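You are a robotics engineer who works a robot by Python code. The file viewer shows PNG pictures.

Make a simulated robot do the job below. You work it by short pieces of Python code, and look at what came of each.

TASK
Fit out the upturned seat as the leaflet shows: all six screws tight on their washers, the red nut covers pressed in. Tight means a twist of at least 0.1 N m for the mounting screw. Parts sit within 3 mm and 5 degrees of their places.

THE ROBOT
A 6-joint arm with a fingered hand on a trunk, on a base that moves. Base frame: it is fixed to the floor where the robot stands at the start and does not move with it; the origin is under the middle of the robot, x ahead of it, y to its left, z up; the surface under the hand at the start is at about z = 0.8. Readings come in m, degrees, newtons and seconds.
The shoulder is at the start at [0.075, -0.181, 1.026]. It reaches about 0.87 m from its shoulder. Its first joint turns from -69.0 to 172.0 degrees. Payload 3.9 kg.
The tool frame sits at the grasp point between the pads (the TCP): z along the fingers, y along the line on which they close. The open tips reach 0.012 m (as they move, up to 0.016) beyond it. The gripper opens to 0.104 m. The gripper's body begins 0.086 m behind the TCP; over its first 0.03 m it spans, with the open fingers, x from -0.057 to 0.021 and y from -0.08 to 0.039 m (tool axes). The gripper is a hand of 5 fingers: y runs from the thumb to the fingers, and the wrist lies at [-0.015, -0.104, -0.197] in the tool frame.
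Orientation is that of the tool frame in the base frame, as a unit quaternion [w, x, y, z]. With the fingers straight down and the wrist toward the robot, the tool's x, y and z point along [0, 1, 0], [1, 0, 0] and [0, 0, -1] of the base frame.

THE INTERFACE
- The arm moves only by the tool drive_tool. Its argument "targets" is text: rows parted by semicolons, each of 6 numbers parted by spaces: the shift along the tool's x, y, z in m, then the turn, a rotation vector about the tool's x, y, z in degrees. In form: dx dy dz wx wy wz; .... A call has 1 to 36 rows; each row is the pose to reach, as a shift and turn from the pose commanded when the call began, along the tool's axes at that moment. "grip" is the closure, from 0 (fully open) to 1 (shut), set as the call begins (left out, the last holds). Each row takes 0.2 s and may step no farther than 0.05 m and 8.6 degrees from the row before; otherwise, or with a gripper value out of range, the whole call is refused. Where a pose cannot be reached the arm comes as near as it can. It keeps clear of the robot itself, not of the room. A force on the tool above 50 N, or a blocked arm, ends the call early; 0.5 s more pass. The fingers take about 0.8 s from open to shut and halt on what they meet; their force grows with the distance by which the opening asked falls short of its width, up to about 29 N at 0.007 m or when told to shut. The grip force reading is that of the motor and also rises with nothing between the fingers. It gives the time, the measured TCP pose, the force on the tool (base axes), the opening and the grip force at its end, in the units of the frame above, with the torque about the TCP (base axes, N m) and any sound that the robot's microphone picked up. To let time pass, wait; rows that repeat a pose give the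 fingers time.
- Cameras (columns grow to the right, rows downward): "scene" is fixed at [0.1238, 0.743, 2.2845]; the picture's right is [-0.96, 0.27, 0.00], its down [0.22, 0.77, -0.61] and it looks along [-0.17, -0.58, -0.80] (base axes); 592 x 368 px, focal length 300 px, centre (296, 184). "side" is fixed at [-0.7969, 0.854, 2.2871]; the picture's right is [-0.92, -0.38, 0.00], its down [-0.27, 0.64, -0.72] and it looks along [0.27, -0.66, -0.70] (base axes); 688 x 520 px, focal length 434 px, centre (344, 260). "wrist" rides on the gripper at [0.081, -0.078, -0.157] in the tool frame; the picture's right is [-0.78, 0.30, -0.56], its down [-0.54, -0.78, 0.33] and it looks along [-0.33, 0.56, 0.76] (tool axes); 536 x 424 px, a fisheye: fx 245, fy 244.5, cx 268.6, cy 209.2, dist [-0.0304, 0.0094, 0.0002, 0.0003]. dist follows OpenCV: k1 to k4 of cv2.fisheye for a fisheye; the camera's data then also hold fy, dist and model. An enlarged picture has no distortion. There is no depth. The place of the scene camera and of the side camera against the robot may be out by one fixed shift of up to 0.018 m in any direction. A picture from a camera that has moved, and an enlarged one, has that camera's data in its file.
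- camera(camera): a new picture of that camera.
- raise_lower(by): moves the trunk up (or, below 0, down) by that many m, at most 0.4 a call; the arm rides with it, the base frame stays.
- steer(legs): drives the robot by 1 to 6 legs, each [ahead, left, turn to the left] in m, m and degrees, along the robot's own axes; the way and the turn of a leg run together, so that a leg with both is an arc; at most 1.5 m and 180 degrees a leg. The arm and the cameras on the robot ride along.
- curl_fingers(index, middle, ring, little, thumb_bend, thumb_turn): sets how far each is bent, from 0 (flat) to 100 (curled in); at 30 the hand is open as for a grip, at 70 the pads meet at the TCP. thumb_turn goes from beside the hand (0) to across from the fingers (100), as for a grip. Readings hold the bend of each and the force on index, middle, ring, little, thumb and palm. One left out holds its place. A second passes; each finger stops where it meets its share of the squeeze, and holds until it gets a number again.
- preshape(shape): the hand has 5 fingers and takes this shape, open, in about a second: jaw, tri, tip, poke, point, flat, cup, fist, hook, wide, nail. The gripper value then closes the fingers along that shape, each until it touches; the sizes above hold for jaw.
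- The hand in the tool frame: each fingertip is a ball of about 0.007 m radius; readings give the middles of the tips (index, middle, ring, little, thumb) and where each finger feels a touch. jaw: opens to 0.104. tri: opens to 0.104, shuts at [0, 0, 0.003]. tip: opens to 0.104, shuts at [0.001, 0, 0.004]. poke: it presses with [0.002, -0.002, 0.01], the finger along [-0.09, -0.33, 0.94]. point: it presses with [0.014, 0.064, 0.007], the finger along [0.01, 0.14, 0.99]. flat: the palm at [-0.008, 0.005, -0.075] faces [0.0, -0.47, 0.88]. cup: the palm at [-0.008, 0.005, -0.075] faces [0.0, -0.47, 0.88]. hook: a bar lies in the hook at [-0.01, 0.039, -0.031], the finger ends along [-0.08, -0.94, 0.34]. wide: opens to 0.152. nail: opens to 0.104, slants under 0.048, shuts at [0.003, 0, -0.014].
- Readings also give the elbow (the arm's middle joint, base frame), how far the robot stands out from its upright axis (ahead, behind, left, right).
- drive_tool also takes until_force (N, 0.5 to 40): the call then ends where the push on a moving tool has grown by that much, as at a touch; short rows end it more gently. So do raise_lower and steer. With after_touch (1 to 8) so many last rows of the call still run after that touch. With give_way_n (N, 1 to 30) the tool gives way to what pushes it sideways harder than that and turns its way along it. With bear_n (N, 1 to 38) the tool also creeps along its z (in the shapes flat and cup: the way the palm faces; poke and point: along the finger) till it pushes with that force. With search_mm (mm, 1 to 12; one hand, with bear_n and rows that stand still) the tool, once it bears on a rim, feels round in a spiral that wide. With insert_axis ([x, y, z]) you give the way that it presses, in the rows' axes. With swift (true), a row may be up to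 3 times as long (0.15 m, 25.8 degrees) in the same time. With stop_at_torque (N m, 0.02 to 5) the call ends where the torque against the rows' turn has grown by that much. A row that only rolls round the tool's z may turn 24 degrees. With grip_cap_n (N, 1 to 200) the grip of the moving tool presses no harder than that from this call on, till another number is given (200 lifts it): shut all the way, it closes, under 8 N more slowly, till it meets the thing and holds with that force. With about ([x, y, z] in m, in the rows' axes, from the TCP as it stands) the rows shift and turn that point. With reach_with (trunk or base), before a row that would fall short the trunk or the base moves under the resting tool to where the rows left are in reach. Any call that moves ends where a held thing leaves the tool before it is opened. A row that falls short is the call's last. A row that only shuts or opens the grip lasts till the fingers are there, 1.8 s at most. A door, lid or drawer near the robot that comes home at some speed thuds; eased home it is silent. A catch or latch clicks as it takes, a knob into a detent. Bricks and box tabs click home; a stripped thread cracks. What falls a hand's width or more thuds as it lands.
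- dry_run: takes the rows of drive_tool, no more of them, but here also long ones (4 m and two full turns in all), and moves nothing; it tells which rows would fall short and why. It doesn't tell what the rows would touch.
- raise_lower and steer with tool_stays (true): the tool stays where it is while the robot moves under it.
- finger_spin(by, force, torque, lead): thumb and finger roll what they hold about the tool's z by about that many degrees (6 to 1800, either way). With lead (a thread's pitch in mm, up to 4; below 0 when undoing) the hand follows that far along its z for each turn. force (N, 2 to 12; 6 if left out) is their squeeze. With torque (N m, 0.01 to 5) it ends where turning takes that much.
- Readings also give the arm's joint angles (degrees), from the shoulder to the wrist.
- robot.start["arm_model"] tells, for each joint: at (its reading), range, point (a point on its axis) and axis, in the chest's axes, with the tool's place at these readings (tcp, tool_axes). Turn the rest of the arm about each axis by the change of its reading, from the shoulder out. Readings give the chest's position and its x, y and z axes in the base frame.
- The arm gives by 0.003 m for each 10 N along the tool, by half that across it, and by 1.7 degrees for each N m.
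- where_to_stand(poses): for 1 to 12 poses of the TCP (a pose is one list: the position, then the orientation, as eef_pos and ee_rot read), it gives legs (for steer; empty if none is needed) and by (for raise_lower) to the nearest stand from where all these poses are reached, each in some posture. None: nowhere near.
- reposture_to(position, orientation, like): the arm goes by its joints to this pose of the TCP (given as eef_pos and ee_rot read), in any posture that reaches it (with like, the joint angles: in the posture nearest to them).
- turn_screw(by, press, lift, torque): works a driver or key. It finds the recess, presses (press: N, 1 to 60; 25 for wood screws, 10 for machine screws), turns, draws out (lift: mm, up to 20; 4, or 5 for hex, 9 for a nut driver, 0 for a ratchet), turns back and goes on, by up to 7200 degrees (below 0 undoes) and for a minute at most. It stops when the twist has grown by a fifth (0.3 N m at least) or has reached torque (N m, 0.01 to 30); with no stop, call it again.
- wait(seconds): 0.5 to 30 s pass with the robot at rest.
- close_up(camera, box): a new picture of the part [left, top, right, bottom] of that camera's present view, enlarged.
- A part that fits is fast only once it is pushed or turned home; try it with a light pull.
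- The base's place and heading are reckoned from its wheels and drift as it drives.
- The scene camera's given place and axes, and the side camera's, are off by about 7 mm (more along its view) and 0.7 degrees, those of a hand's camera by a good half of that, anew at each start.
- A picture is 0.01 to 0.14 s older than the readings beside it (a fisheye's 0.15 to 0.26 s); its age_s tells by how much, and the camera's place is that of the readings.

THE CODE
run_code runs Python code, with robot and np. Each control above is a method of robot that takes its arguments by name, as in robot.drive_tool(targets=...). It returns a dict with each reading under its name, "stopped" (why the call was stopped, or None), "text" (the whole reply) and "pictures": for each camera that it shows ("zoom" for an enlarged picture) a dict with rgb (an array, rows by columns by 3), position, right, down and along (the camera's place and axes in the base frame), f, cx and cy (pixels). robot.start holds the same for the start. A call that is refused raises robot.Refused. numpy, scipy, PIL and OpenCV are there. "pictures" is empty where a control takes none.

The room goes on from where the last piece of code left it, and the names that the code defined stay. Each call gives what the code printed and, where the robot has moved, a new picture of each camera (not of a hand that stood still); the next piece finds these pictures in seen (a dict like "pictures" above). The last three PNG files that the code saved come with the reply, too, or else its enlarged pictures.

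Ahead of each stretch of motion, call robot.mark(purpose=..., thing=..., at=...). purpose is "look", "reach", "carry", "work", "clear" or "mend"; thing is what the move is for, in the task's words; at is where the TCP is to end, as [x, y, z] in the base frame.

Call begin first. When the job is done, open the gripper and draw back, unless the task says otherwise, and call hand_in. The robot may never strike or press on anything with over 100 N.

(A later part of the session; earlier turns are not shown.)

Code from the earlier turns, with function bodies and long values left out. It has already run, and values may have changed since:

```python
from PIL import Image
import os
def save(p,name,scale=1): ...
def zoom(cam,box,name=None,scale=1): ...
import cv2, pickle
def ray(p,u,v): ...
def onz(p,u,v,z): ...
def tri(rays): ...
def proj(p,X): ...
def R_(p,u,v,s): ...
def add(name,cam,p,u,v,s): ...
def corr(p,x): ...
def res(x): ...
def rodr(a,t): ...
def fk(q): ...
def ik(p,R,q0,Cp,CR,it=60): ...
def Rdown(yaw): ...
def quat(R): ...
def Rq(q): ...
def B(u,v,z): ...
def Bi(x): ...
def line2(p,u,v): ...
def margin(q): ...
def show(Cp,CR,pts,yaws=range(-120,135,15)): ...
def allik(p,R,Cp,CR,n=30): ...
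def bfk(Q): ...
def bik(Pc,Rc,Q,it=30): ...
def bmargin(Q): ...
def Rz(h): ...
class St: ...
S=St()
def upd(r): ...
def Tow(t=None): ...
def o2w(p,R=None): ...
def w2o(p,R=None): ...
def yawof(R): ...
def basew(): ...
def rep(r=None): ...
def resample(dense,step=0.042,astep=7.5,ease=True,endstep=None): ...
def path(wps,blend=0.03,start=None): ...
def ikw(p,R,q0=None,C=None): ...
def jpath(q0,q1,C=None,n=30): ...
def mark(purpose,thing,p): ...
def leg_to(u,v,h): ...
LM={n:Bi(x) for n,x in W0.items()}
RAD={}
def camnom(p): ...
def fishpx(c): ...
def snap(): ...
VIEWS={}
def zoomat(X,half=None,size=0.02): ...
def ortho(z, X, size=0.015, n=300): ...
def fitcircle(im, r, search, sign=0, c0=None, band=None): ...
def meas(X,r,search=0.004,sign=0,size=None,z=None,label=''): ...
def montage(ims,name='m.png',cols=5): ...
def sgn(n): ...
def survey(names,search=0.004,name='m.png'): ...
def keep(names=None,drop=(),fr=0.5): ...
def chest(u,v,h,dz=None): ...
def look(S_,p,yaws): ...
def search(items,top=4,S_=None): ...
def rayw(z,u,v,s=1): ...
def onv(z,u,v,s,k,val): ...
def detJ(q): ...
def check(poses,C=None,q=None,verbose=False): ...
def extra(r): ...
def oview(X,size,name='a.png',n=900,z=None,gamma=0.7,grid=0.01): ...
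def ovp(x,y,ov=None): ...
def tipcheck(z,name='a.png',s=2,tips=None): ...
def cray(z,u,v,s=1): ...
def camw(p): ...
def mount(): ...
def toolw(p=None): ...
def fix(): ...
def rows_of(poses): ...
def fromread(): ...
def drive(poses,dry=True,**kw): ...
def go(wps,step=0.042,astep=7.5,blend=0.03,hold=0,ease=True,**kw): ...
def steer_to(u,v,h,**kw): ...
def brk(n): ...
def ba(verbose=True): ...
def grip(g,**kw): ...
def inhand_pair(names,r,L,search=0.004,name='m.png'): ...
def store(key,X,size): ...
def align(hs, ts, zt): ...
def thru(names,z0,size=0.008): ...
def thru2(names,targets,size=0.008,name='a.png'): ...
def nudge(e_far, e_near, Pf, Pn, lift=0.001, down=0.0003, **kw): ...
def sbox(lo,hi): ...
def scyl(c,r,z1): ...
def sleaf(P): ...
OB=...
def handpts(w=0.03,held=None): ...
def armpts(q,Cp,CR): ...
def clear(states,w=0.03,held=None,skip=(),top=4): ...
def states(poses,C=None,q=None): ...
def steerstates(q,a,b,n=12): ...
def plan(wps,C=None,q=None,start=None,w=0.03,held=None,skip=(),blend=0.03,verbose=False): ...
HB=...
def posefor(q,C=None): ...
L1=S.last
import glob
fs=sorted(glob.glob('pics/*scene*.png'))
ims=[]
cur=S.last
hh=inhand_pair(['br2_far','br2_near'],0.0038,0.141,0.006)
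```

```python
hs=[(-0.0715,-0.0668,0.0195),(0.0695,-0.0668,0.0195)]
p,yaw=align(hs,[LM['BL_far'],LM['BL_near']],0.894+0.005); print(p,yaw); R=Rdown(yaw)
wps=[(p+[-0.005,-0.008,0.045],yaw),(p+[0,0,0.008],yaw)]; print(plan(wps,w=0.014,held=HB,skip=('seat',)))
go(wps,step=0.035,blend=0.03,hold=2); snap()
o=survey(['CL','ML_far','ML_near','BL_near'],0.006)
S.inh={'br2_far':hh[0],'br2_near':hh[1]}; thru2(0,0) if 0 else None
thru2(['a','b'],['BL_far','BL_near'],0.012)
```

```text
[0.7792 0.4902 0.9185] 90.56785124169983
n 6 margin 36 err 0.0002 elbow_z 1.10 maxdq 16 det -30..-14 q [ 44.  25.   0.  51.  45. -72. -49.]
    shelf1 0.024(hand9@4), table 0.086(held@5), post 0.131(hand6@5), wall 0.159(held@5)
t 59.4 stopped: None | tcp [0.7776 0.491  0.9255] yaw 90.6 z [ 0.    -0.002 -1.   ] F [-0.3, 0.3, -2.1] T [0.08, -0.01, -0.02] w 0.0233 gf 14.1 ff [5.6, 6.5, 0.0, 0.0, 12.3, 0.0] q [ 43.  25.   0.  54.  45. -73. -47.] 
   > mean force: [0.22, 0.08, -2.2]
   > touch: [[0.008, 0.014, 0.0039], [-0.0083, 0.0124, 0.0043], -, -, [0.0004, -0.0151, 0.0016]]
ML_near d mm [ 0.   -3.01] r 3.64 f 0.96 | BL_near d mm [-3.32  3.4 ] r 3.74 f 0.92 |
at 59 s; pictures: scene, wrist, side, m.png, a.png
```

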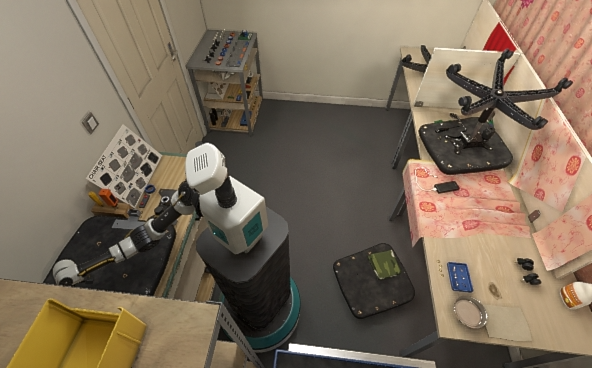

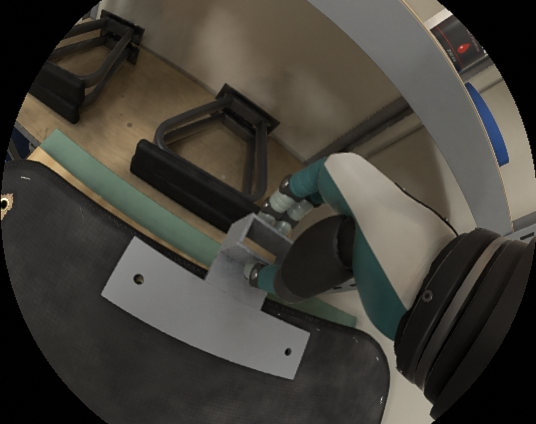

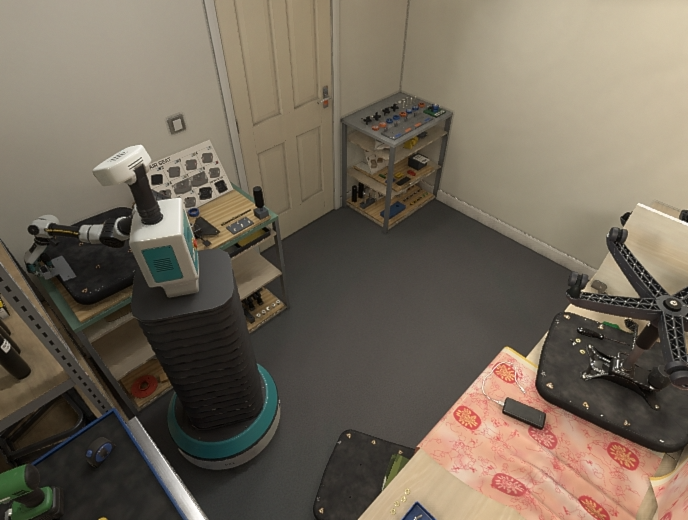

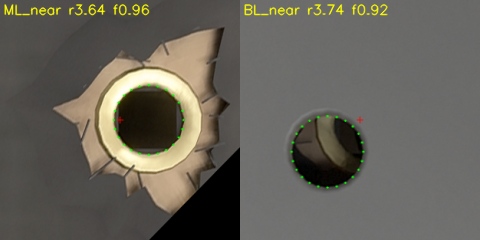

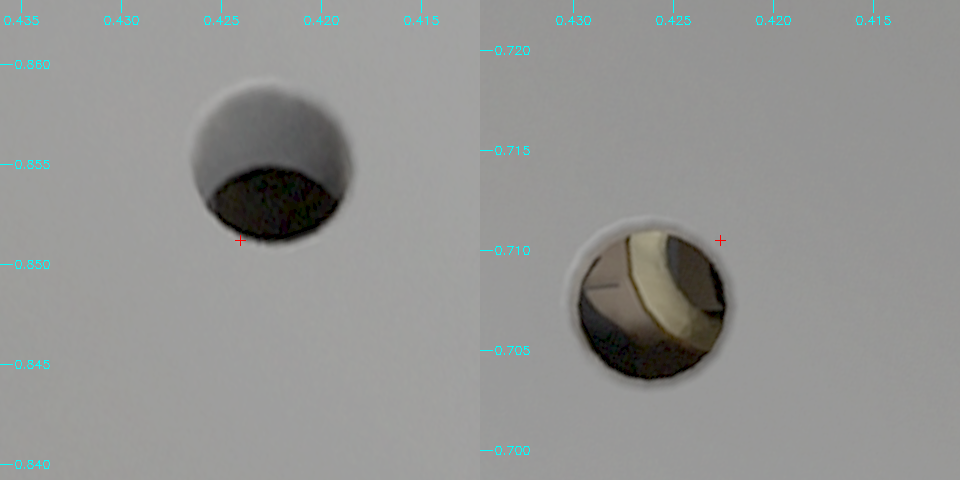

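```python
keep(['ML_near'])
p0=S.pw+[0.0007,-0.0004,0]; R0=S.Rw; dz=lambda a:np.array([0,0,a])
drive([(p0+dz(-0.003),R0),(p0+dz(-0.005),R0),(p0+dz(-0.007),R0),(p0+dz(-0.0075),Rz(0.6)@R0),(p0+dz(-0.0075),Rz(1.3)@R0)]+[(p0+dz(-0.0075),Rz(1.3)@R0)]*2)
snap(); thru2(['a','b'],['BL_far','BL_near'])
```

```text
t 60.8 stopped: None | tcp [0.7807 0.489  0.9186] yaw 91.6 z [ 0.001 -0.006 -1.   ] F [-1.0, 1.0, -0.3] T [-0.03, 0.01, -0.05] w 0.0236 gf 14.2 ff [6.5, 6.5, 0.0, 0.0, 12.8, 0.0] q [ 44.  25.   0.  51.  45. -73. -50.] 
   > mean force: [-0.25, 0.7, -0.81]
   > touch: [[0.0091, 0.0138, 0.0042], [-0.0089, 0.0131, 0.0041], -, -, [0.0002, -0.0132, 0.0025]]
at 61 s; pictures: scene, wrist, side, a.png
```

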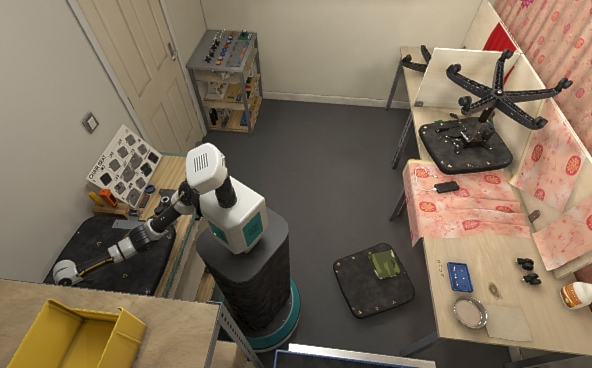

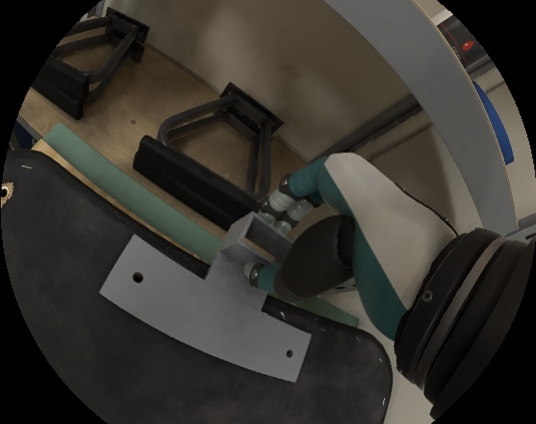

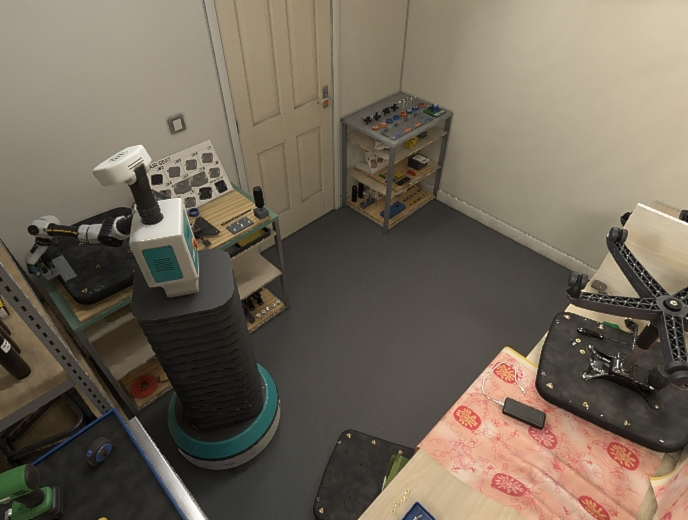

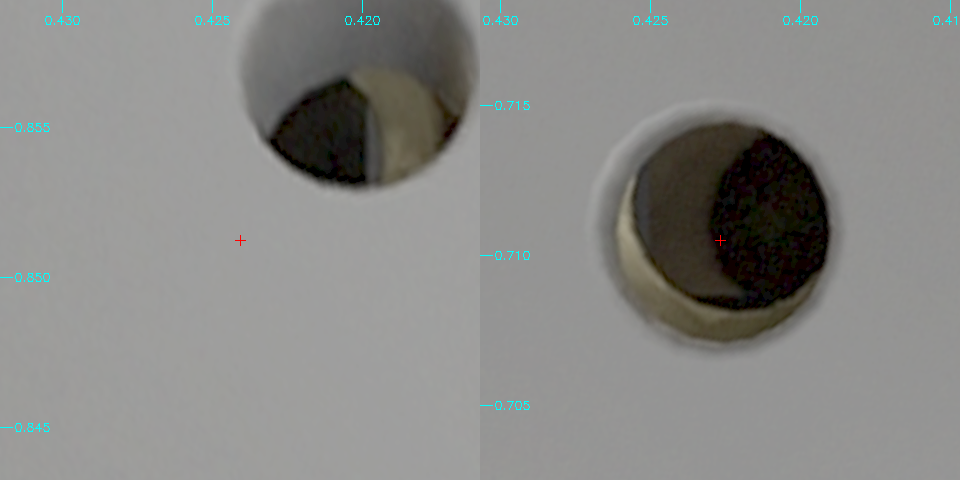

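```python
R0=S.Rw; p=S.pw+[-0.0005,0.0011,0]
drive([(p,Rz(0.7)@R0),(p,Rz(1.35)@R0),(p,Rz(1.35)@R0),(p,Rz(1.35)@R0)])
snap(); thru2(['a','b'],['BL_far','BL_near'])
```

```text
t 61.8 stopped: None | tcp [0.7789 0.4901 0.919 ] yaw 93.1 z [-0.002 -0.009 -1.   ] F [-0.2, 0.3, -0.7] T [0.01, -0.04, -0.05] w 0.0236 gf 13.8 ff [6.5, 6.8, 0.0, 0.0, 13.0, 0.1] q [ 45.  25.   0.  49.  45. -73. -52.] 
   > mean force: [-0.72, -0.39, -0.58]
   > touch: [[0.0085, 0.0137, 0.0025], [-0.0089, 0.0137, 0.004], -, -, [0.0005, -0.0143, 0.0028]]
at 62 s; pictures: scene, wrist, side, a.png
```

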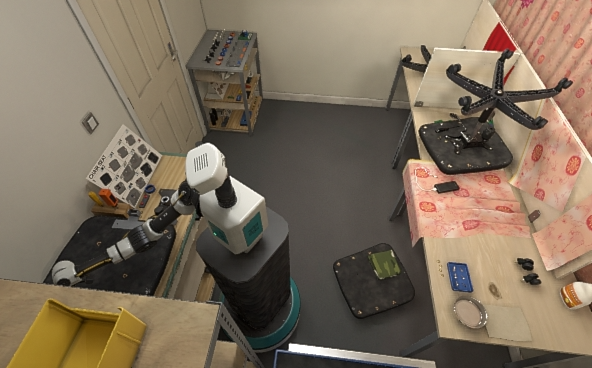

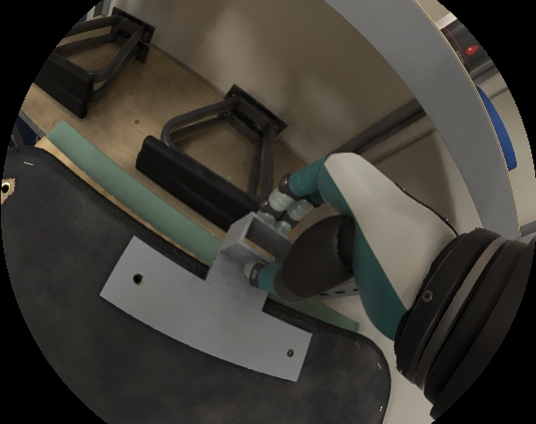

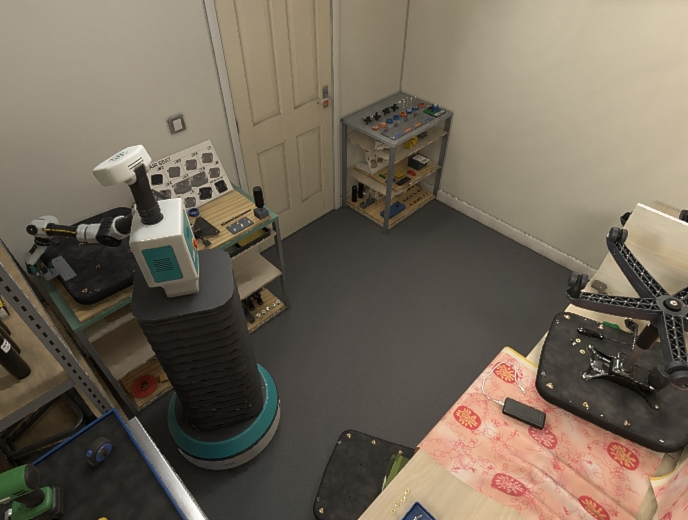

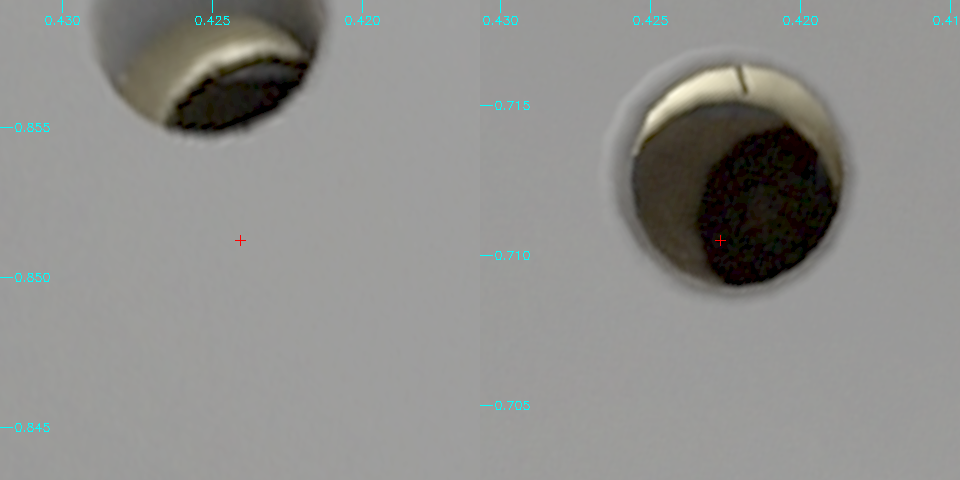

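```python
R0=S.Rw; p=S.pw+[-0.0002,-0.0008,0]
drive([(p,Rz(-1.2)@R0),(p,Rz(-2.4)@R0),(p,Rz(-3.3)@R0),(p,Rz(-3.3)@R0),(p,Rz(-3.3)@R0)])
snap(); thru2(['a','b'],['BL_far','BL_near'])
```

```text
t 63.3 stopped: None | tcp [0.7792 0.4892 0.9184] yaw 89.9 z [ 0.003 -0.005 -1.   ] F [0.5, -0.7, -0.5] T [-0.02, -0.06, -0.02] w 0.0236 gf 13.7 ff [5.3, 8.0, 0.0, 0.1, 13.6, 0.0] q [ 43.  25.   0.  53.  44. -72. -47.] 
   > mean force: [0.23, -0.26, -0.94]
   > touch: [[0.0094, 0.0131, 0.0032], [-0.0086, 0.0137, 0.0043], -, -, [-0.0008, -0.0139, 0.0012]]
at 63 s; pictures: scene, wrist, side, a.png
```

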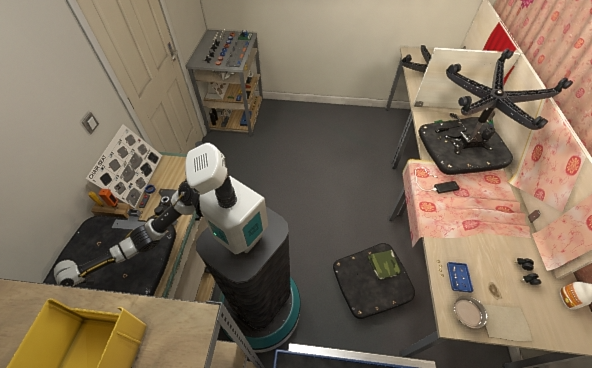

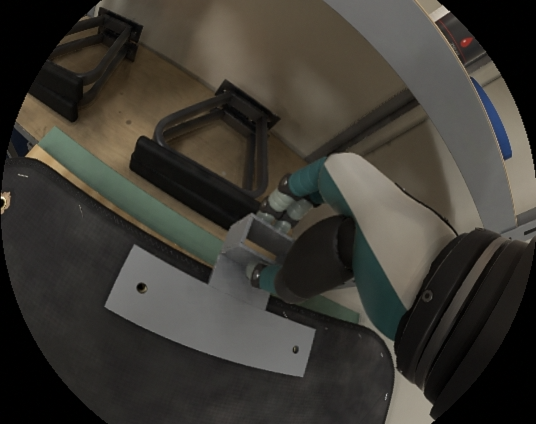

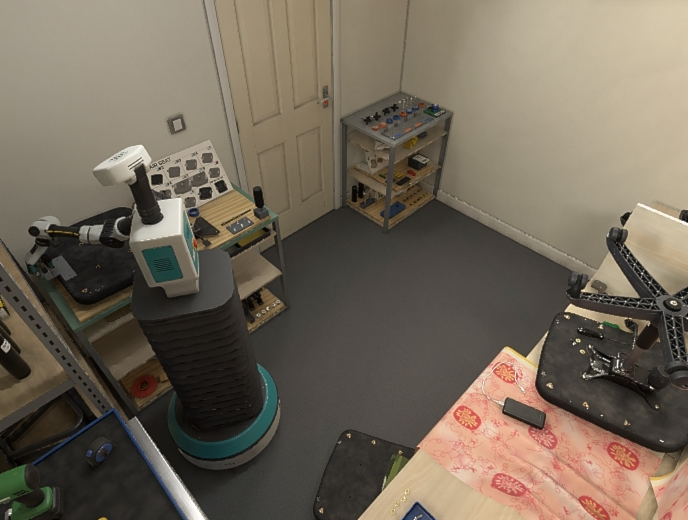

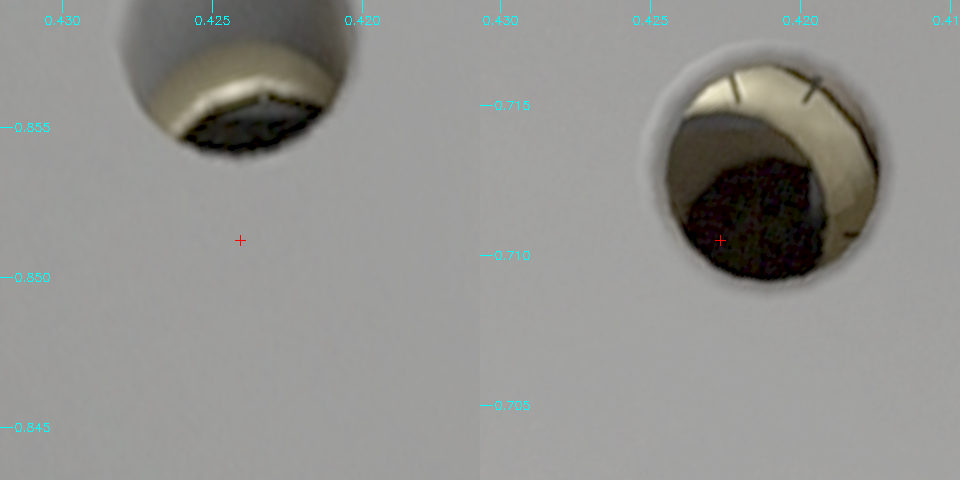

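```python
R0=S.Rw; p=S.pw+[-0.0002,0.0004,0]
drive([(p,Rz(-0.5)@R0),(p,Rz(-0.95)@R0),(p,Rz(-0.95)@R0),(p,Rz(-0.95)@R0)])
snap(); thru2(['a','b'],['BL_far','BL_near'])
```

```text
t 64.2 stopped: None | tcp [0.7792 0.4898 0.9185] yaw 89.3 z [-0.    -0.008 -1.   ] F [0.2, -0.5, -0.2] T [-0.05, -0.02, 0.02] w 0.0226 gf 13.7 ff [4.9, 7.5, 0.1, 0.1, 12.9, 0.0] q [ 43.  25.   0.  53.  44. -72. -46.] 
   > mean force: [0.43, -0.92, 0.19]
   > touch: [[0.0089, 0.0131, 0.0026], [-0.0082, 0.0137, 0.0037], -, -, [-0.0004, -0.0146, 0.0028]]
at 64 s; pictures: scene, wrist, side, a.png
```

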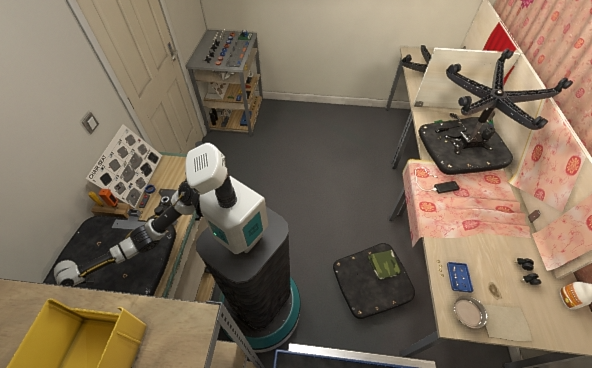

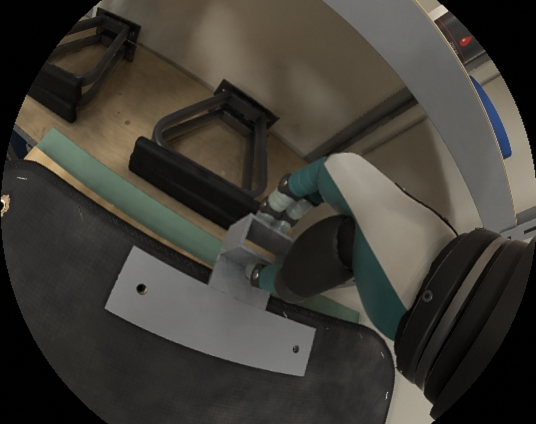

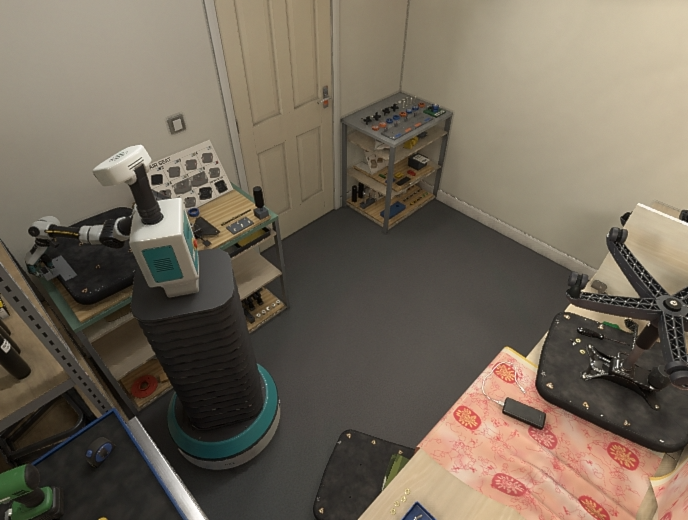

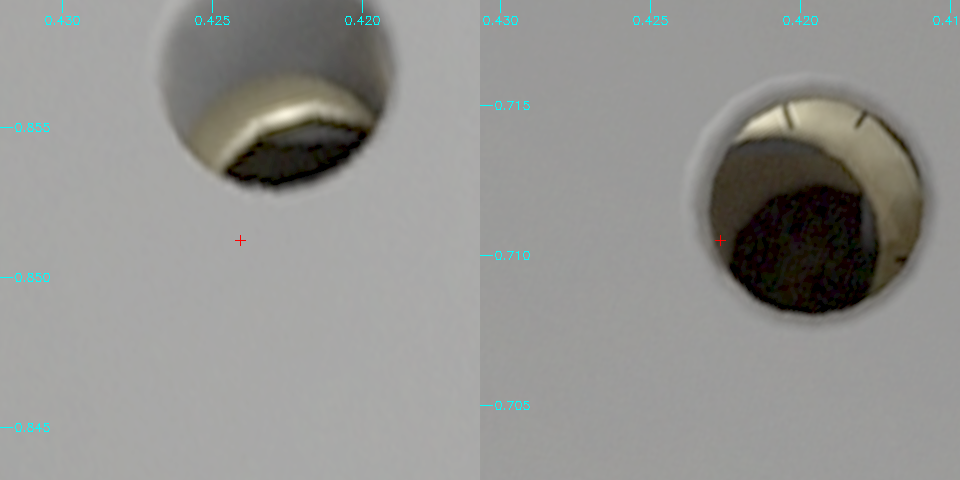

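```python
R0=S.Rw; p=S.pw+[0,0.0001,0.0003]
drive([(p,Rz(-0.5)@R0),(p,Rz(-1.0)@R0),(p,Rz(-1.0)@R0),(p,Rz(-1.0)@R0)])
snap(); thru2(['a','b'],['BL_far','BL_near'])
```

```text
t 65.2 stopped: None | tcp [0.7771 0.4907 0.9197] yaw 88.1 z [-0.002 -0.009 -1.   ] F [0.1, 0.5, -1.3] T [-0.01, 0.01, 0.06] w 0.0226 gf 14.3 ff [5.4, 7.4, 0.1, 0.0, 12.7, 0.0] q [ 42.  25.   0.  55.  43. -72. -45.] 
   > mean force: [0.36, -0.01, -0.66]
   > touch: [[0.0087, 0.0125, 0.0041], [-0.0084, 0.0146, 0.0038], -, -, [0.0006, -0.0151, 0.0024]]
at 65 s; pictures: scene, wrist, side, a.png
```

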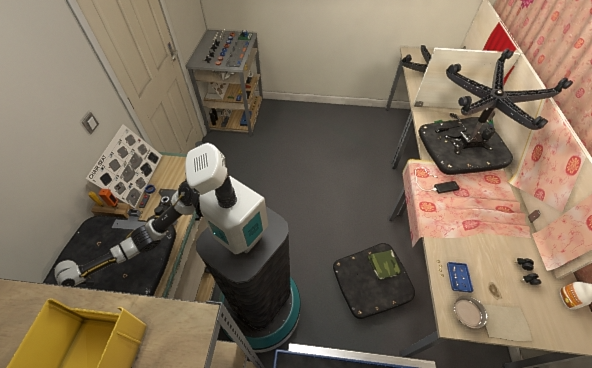

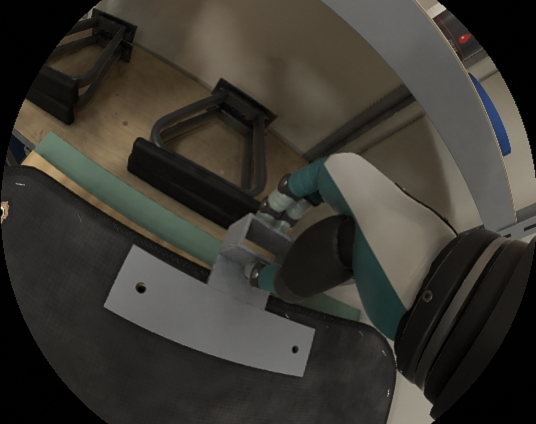

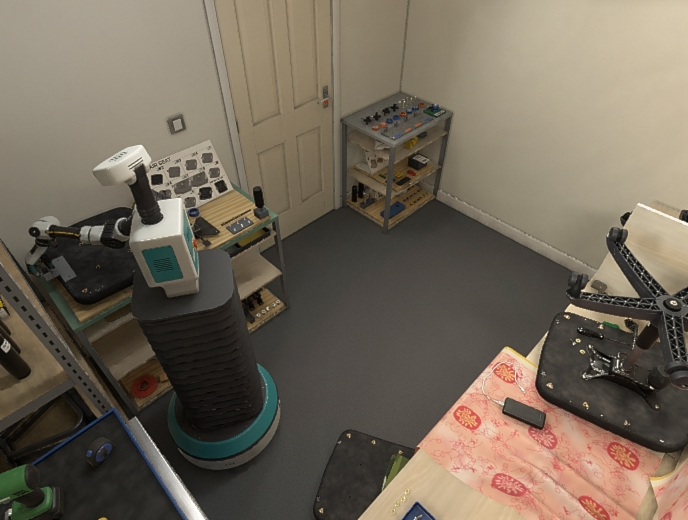

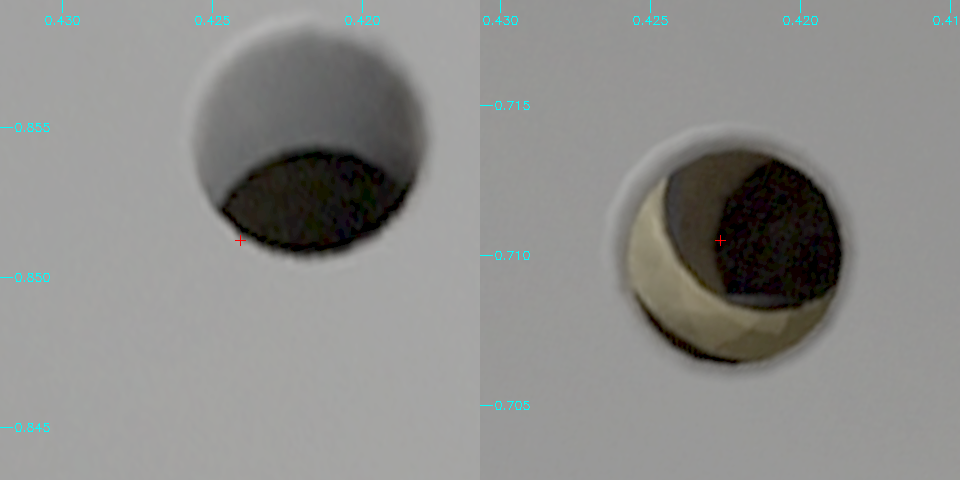

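```python
print(S.pw,yawof(S.Rw)); R0=S.Rw; p=S.pw+[0.0003,-0.0005,-0.0002]
drive([(p,Rz(1.5)@R0),(p,Rz(3.0)@R0),(p,Rz(4.2)@R0),(p,Rz(4.9)@R0),(p,Rz(4.9)@R0),(p,Rz(4.9)@R0)])
snap(); thru2(['a','b'],['BL_far','BL_near'])
```

```text
[0.779  0.4906 0.9193] 87.96785124169983
t 66.4 stopped: None | tcp [0.7777 0.4905 0.9193] yaw 92.8 z [ 0.002 -0.002 -1.   ] F [-0.7, 0.1, 0.7] T [-0.01, -0.01, -0.01] w 0.0228 gf 13.7 ff [6.4, 6.6, 0.1, 0.0, 13.2, 0.0] q [ 44.  25.   0.  51.  46. -73. -51.] 
   > mean force: [0.3, -0.29, -0.13]
   > touch: [[0.0088, 0.0133, 0.0044], [-0.0085, 0.0126, 0.0038], -, -, [0.0014, -0.0145, 0.0023]]
at 66 s; pictures: scene, wrist, side, a.png
```

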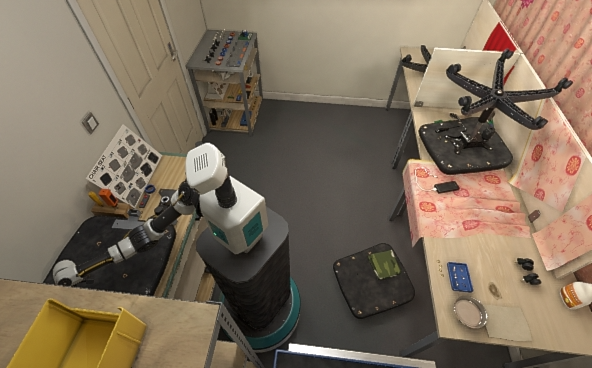

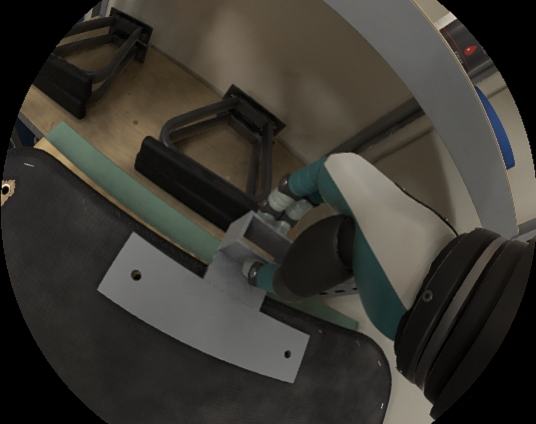

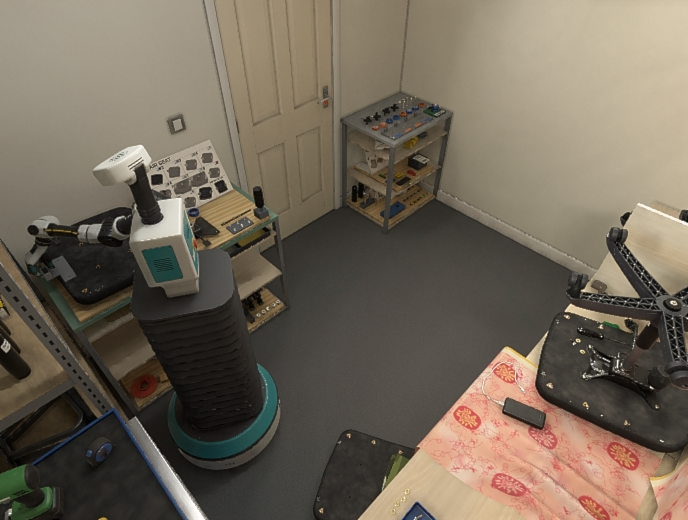

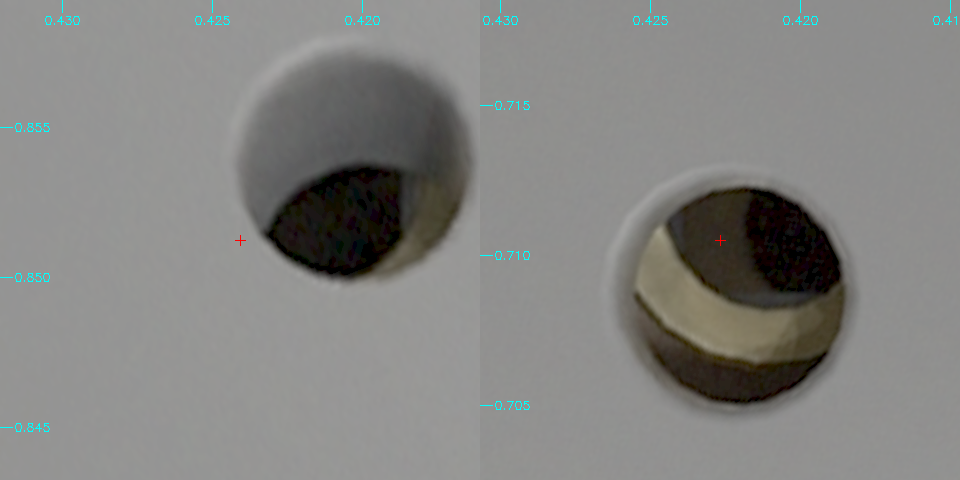

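```python
R0=S.Rw; p0=S.pw; d=np.array([0.0014,0.0003,0.0002])
drive([(p0+d/2,Rz(0.4)@R0),(p0+d,Rz(0.8)@R0),(p0+d,Rz(0.8)@R0),(p0+d,Rz(0.8)@R0)])
snap(); thru2(['a','b'],['BL_far','BL_near'])
```

```text
t 67.4 stopped: None | tcp [0.781  0.4899 0.9196] yaw 93.6 z [-0.001 -0.002 -1.   ] F [0.0, 0.1, -1.6] T [0.01, 0.02, -0.04] w 0.0228 gf 13.5 ff [6.6, 6.7, 0.0, 0.1, 13.2, 0.0] q [ 46.  25.   0.  49.  46. -73. -52.] 
   > mean force: [-0.36, 0.47, -1.0]
   > touch: [[0.0086, 0.0141, 0.0041], [-0.0083, 0.0132, 0.0047], -, -, [0.0006, -0.0143, 0.0029]]
at 67 s; pictures: scene, wrist, side, a.png
```

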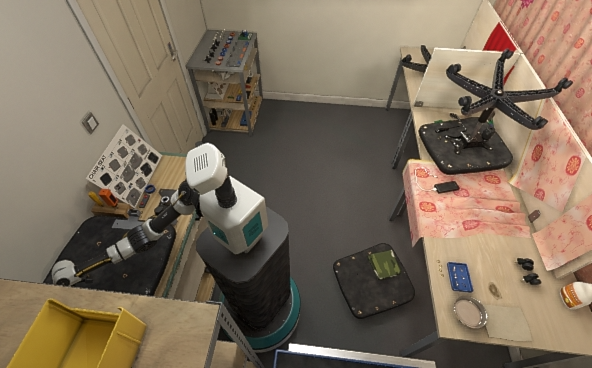

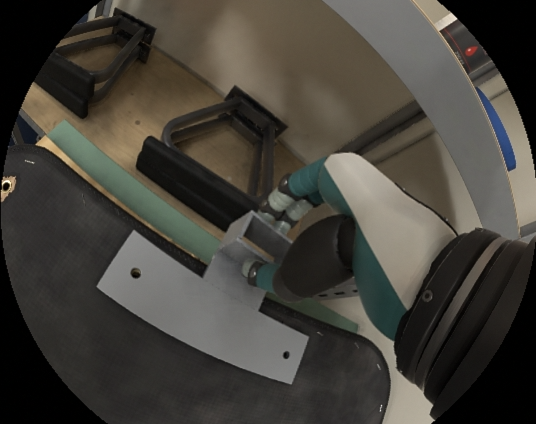

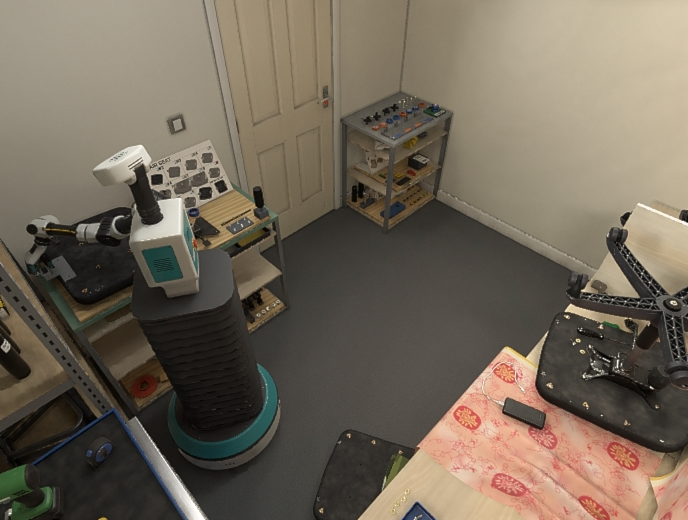

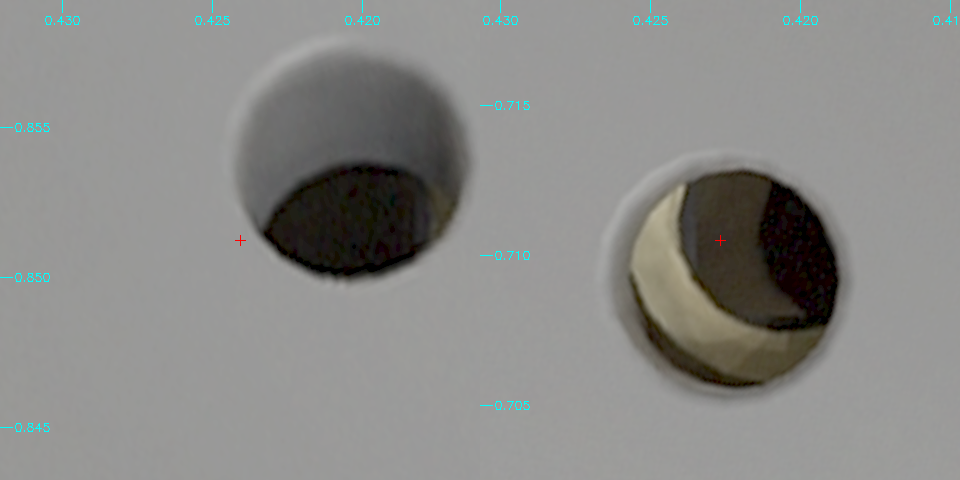

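```python
R0=S.Rw; p0=S.pw; d=np.array([0.0002,-0.0003,0.0])
drive([(p0+d/2,Rz(0.5)@R0),(p0+d,Rz(0.95)@R0),(p0+d,Rz(0.95)@R0),(p0+d,Rz(0.95)@R0)])
snap(); thru2(['a','b'],['BL_far','BL_near'])
```

```text
t 68.4 stopped: None | tcp [0.7824 0.4898 0.919 ] yaw 94.7 z [-0.003 -0.005 -1.   ] F [-0.4, 0.4, -0.6] T [-0.01, 0.0, -0.05] w 0.0228 gf 14.3 ff [6.5, 6.8, 0.0, 0.1, 13.5, 0.0] q [ 47.  25.   0.  47.  46. -73. -54.] 
   > mean force: [-0.64, 0.51, -0.03]
   > touch: [[0.009, 0.0139, 0.0037], [-0.008, 0.0127, 0.0049], -, -, [0.0012, -0.0141, 0.0031]]
at 68 s; pictures: scene, wrist, side, a.png
```

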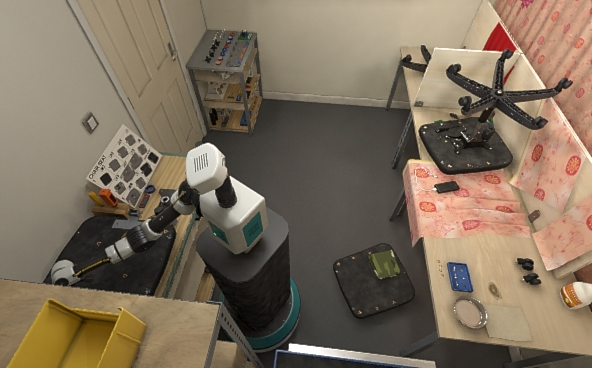

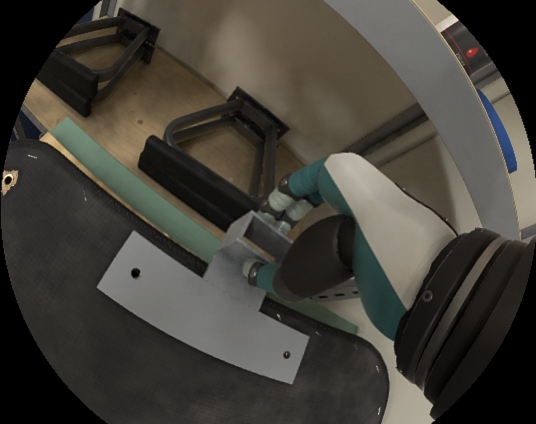

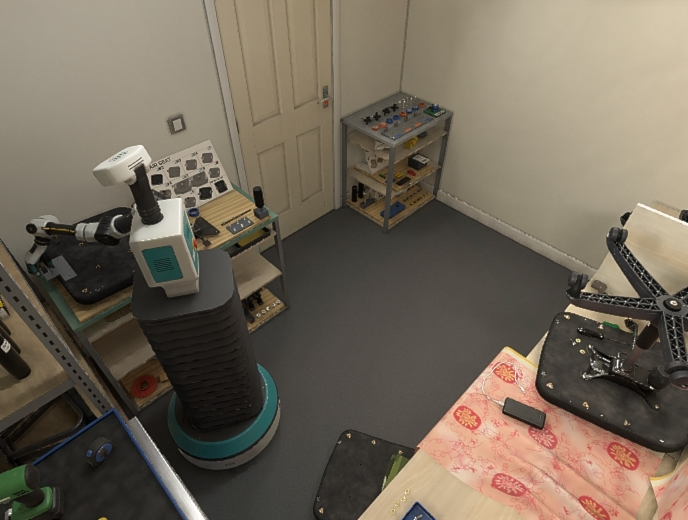

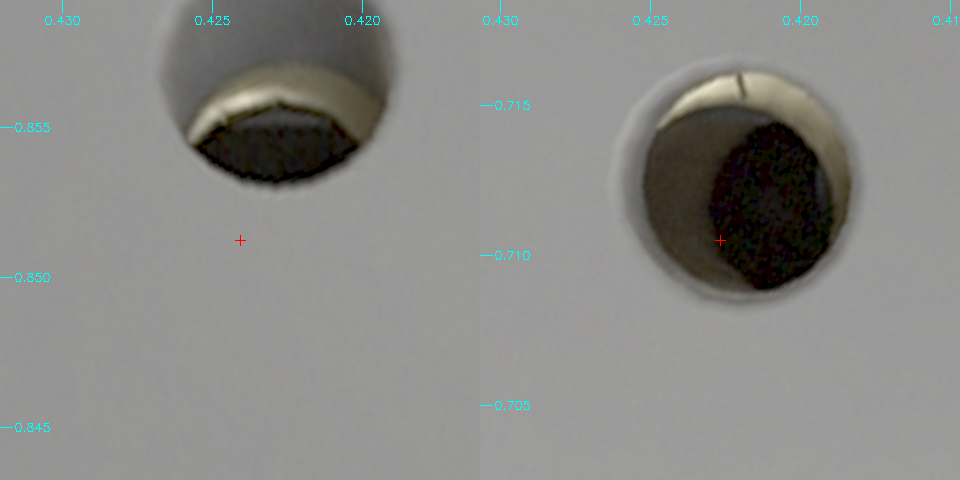

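```python
R0=S.Rw; p0=S.pw+[-0.0002,0.0002,0]
drive([(p0,Rz(-1.2)@R0),(p0,Rz(-2.4)@R0),(p0,Rz(-2.4)@R0)],grip=1.0,grip_cap_n=5)
mark('clear','second armrest bracket',S.pw+[0,0,0.05])
drive([(S.pw,S.Rw)]*2,dry=False,grip=0.55)
snap(); thru2(['a','b'],['BL_far','BL_near'])
```

```text
t 69.5 stopped: None | tcp [0.781  0.4905 0.9192] yaw 92.3 z [ 0.    -0.002 -1.   ] F [-0.5, -0.5, -0.9] T [0.02, 0.04, -0.03] w 0.0236 gf 5.3 ff [1.6, 3.7, 0.1, 0.1, 5.0, 0.0] q [ 45.  25.   0.  50.  45. -73. -51.] 
   > touch: [[0.0091, 0.0124, 0.0043], [-0.0079, 0.0139, 0.0035], -, -, [-0.0003, -0.0154, 0.003]]
t 71.1 stopped: None | tcp [0.781  0.4906 0.9191] yaw 92.3 z [ 0.    -0.002 -1.   ] F [-0.6, 0.4, -0.4] T [0.01, 0.0, -0.01] w 0.0468 gf 0.0 ff [0.1, 0.1, 0.0, 0.1, 0.0, 0.0] q [ 45.  25.   0.  50.  45. -73. -51.] 
   > mean force: [-0.02, 0.0, 0.07]
at 71 s; pictures: scene, wrist, side, a.png
```

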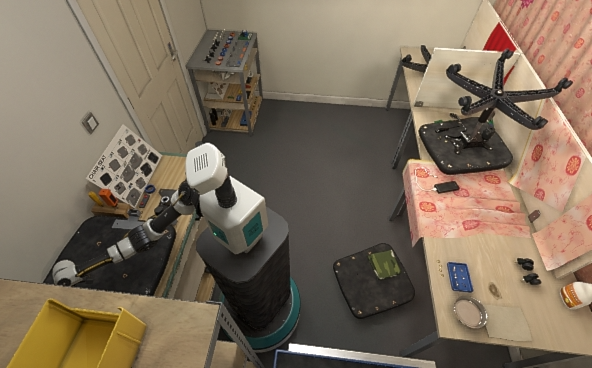

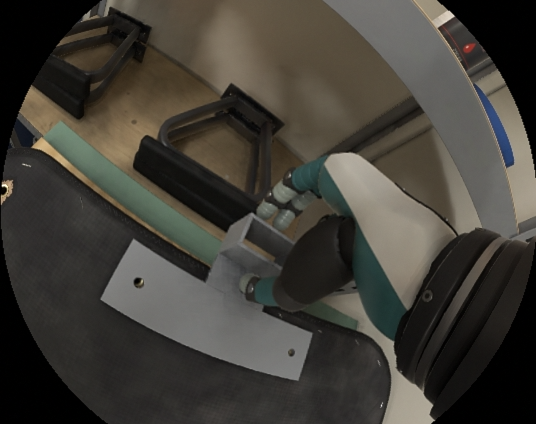

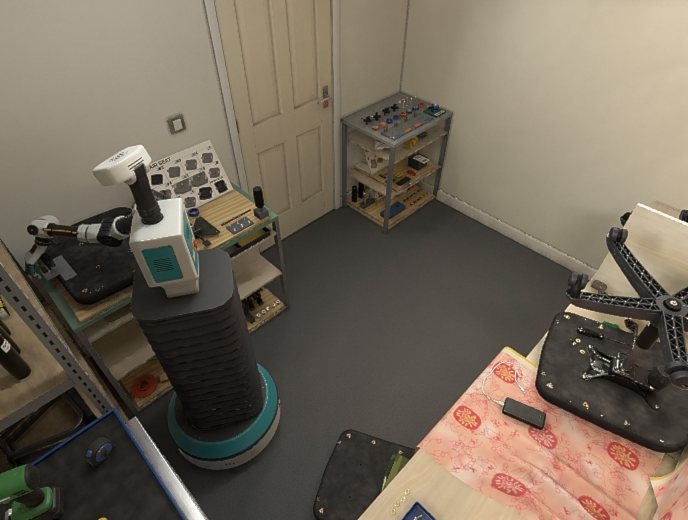

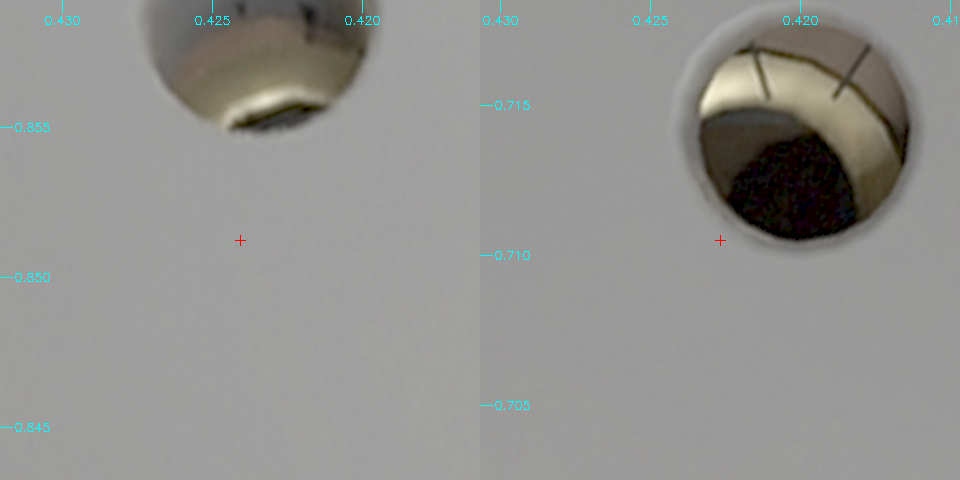

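```python
print(S.r['fingertips'])
Zb=zoom('wrist',[90,200,330,400]); Zb['stand']=S.stand; Zb['view']=S.view
oview((0.795,0.43,0.899),0.11,'a.png',1000,z=Zb,grid=0.02)
OB['tubeL']=sbox((0.755,0.474,0),(0.81,0.504,0.929))
pp=np.array([0.892,0.435,0.9057])
wps=[(S.pw+[0,0,0.04],90),(pp+[0,0,0.05],90),(pp,90)]; print(plan(wps,w=0.023))
```

```text
[[0.0083, 0.0299, 0.0044], [-0.009, 0.0295, 0.004], [-0.0251, -0.0063, -0.0559], [-0.0377, -0.0077, -0.0625], [0.0006, -0.0304, 0.0029]]
n 7 margin 29 err 0.0704 elbow_z 1.14 maxdq 19 det -26..-10 q [ 53.  31.   0.  31.  51. -72. -66.]
    seat -0.000(tip@6), tubeL 0.006(tip@0), shelf1 0.022(hand9@0), wall 0.076(hand9@5)
at 71 s; pictures: a.png
```

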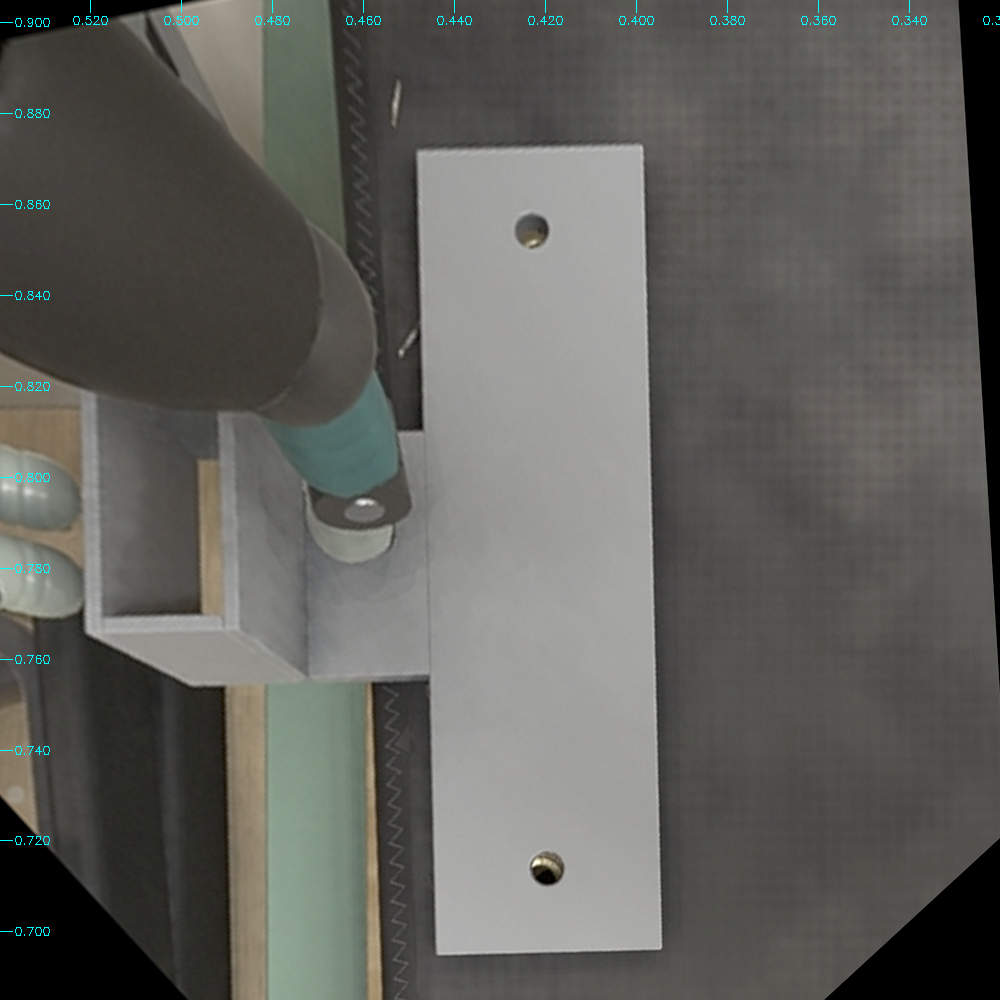

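```python
mark('mend','second armrest bracket',(0.862,0.385,0.907))
yw=35; Rw_=Rdown(yw); idx=np.array([0.0083,0.0299,0.0044]); tipw=np.array([0.8728+0.0062+0.005,0.4095,0.9025]); pp=tipw-Rw_@idx; print(pp)
wps=[(S.pw+[0,0,0.036],90),(pp+[0.002,0.002,0.045],yw),(pp,yw)]; print(plan(wps,w=0.023,blend=0.015))
```

```text
[0.8643 0.3856 0.9069]
n 11 margin 41 err 0.0002 elbow_z 1.10 maxdq 9 det -29..-25 q [ 30.  31.   0.  62.  19. -58.  13.]
    seat 0.001(tip@10), tubeL 0.006(tip@0), shelf1 0.022(hand9@0), table 0.080(tip@10)
at 71 s; pictures: none, as the robot has not moved
```

```python
go(wps,blend=0.015,step=0.035,hold=2); snap()
o=survey(['CL','ML_far','ML_near'],0.006)
LM['hLf']=np.array([0.8539,0.4254,0.899]); LM['hLn']=np.array([0.7132,0.421,0.899])
thru2(['a','b'],['BL_far','BL_near'],0.009)
oview((0.868,0.405,0.899),0.025,'b.png',600)
```

```text
t 73.8 stopped: None | tcp [0.8634 0.3846 0.9068] yaw 35.0 z [-0.002 -0.006 -1.   ] F [0.3, -0.6, 0.2] T [-0.01, 0.02, 0.01] w 0.0467 gf 0.0 ff [0.0, 0.0, 0.1, 0.0, 0.1, 0.0] q [ 29.  31.   0.  63.  18. -60.  14.] 
   > mean force: [0.25, -0.02, -0.36]
ML_far d mm [-0.63 -0.28] r 3.57 f 1.00 |
at 74 s; pictures: scene, wrist, side, m.png, a.png, b.png
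```

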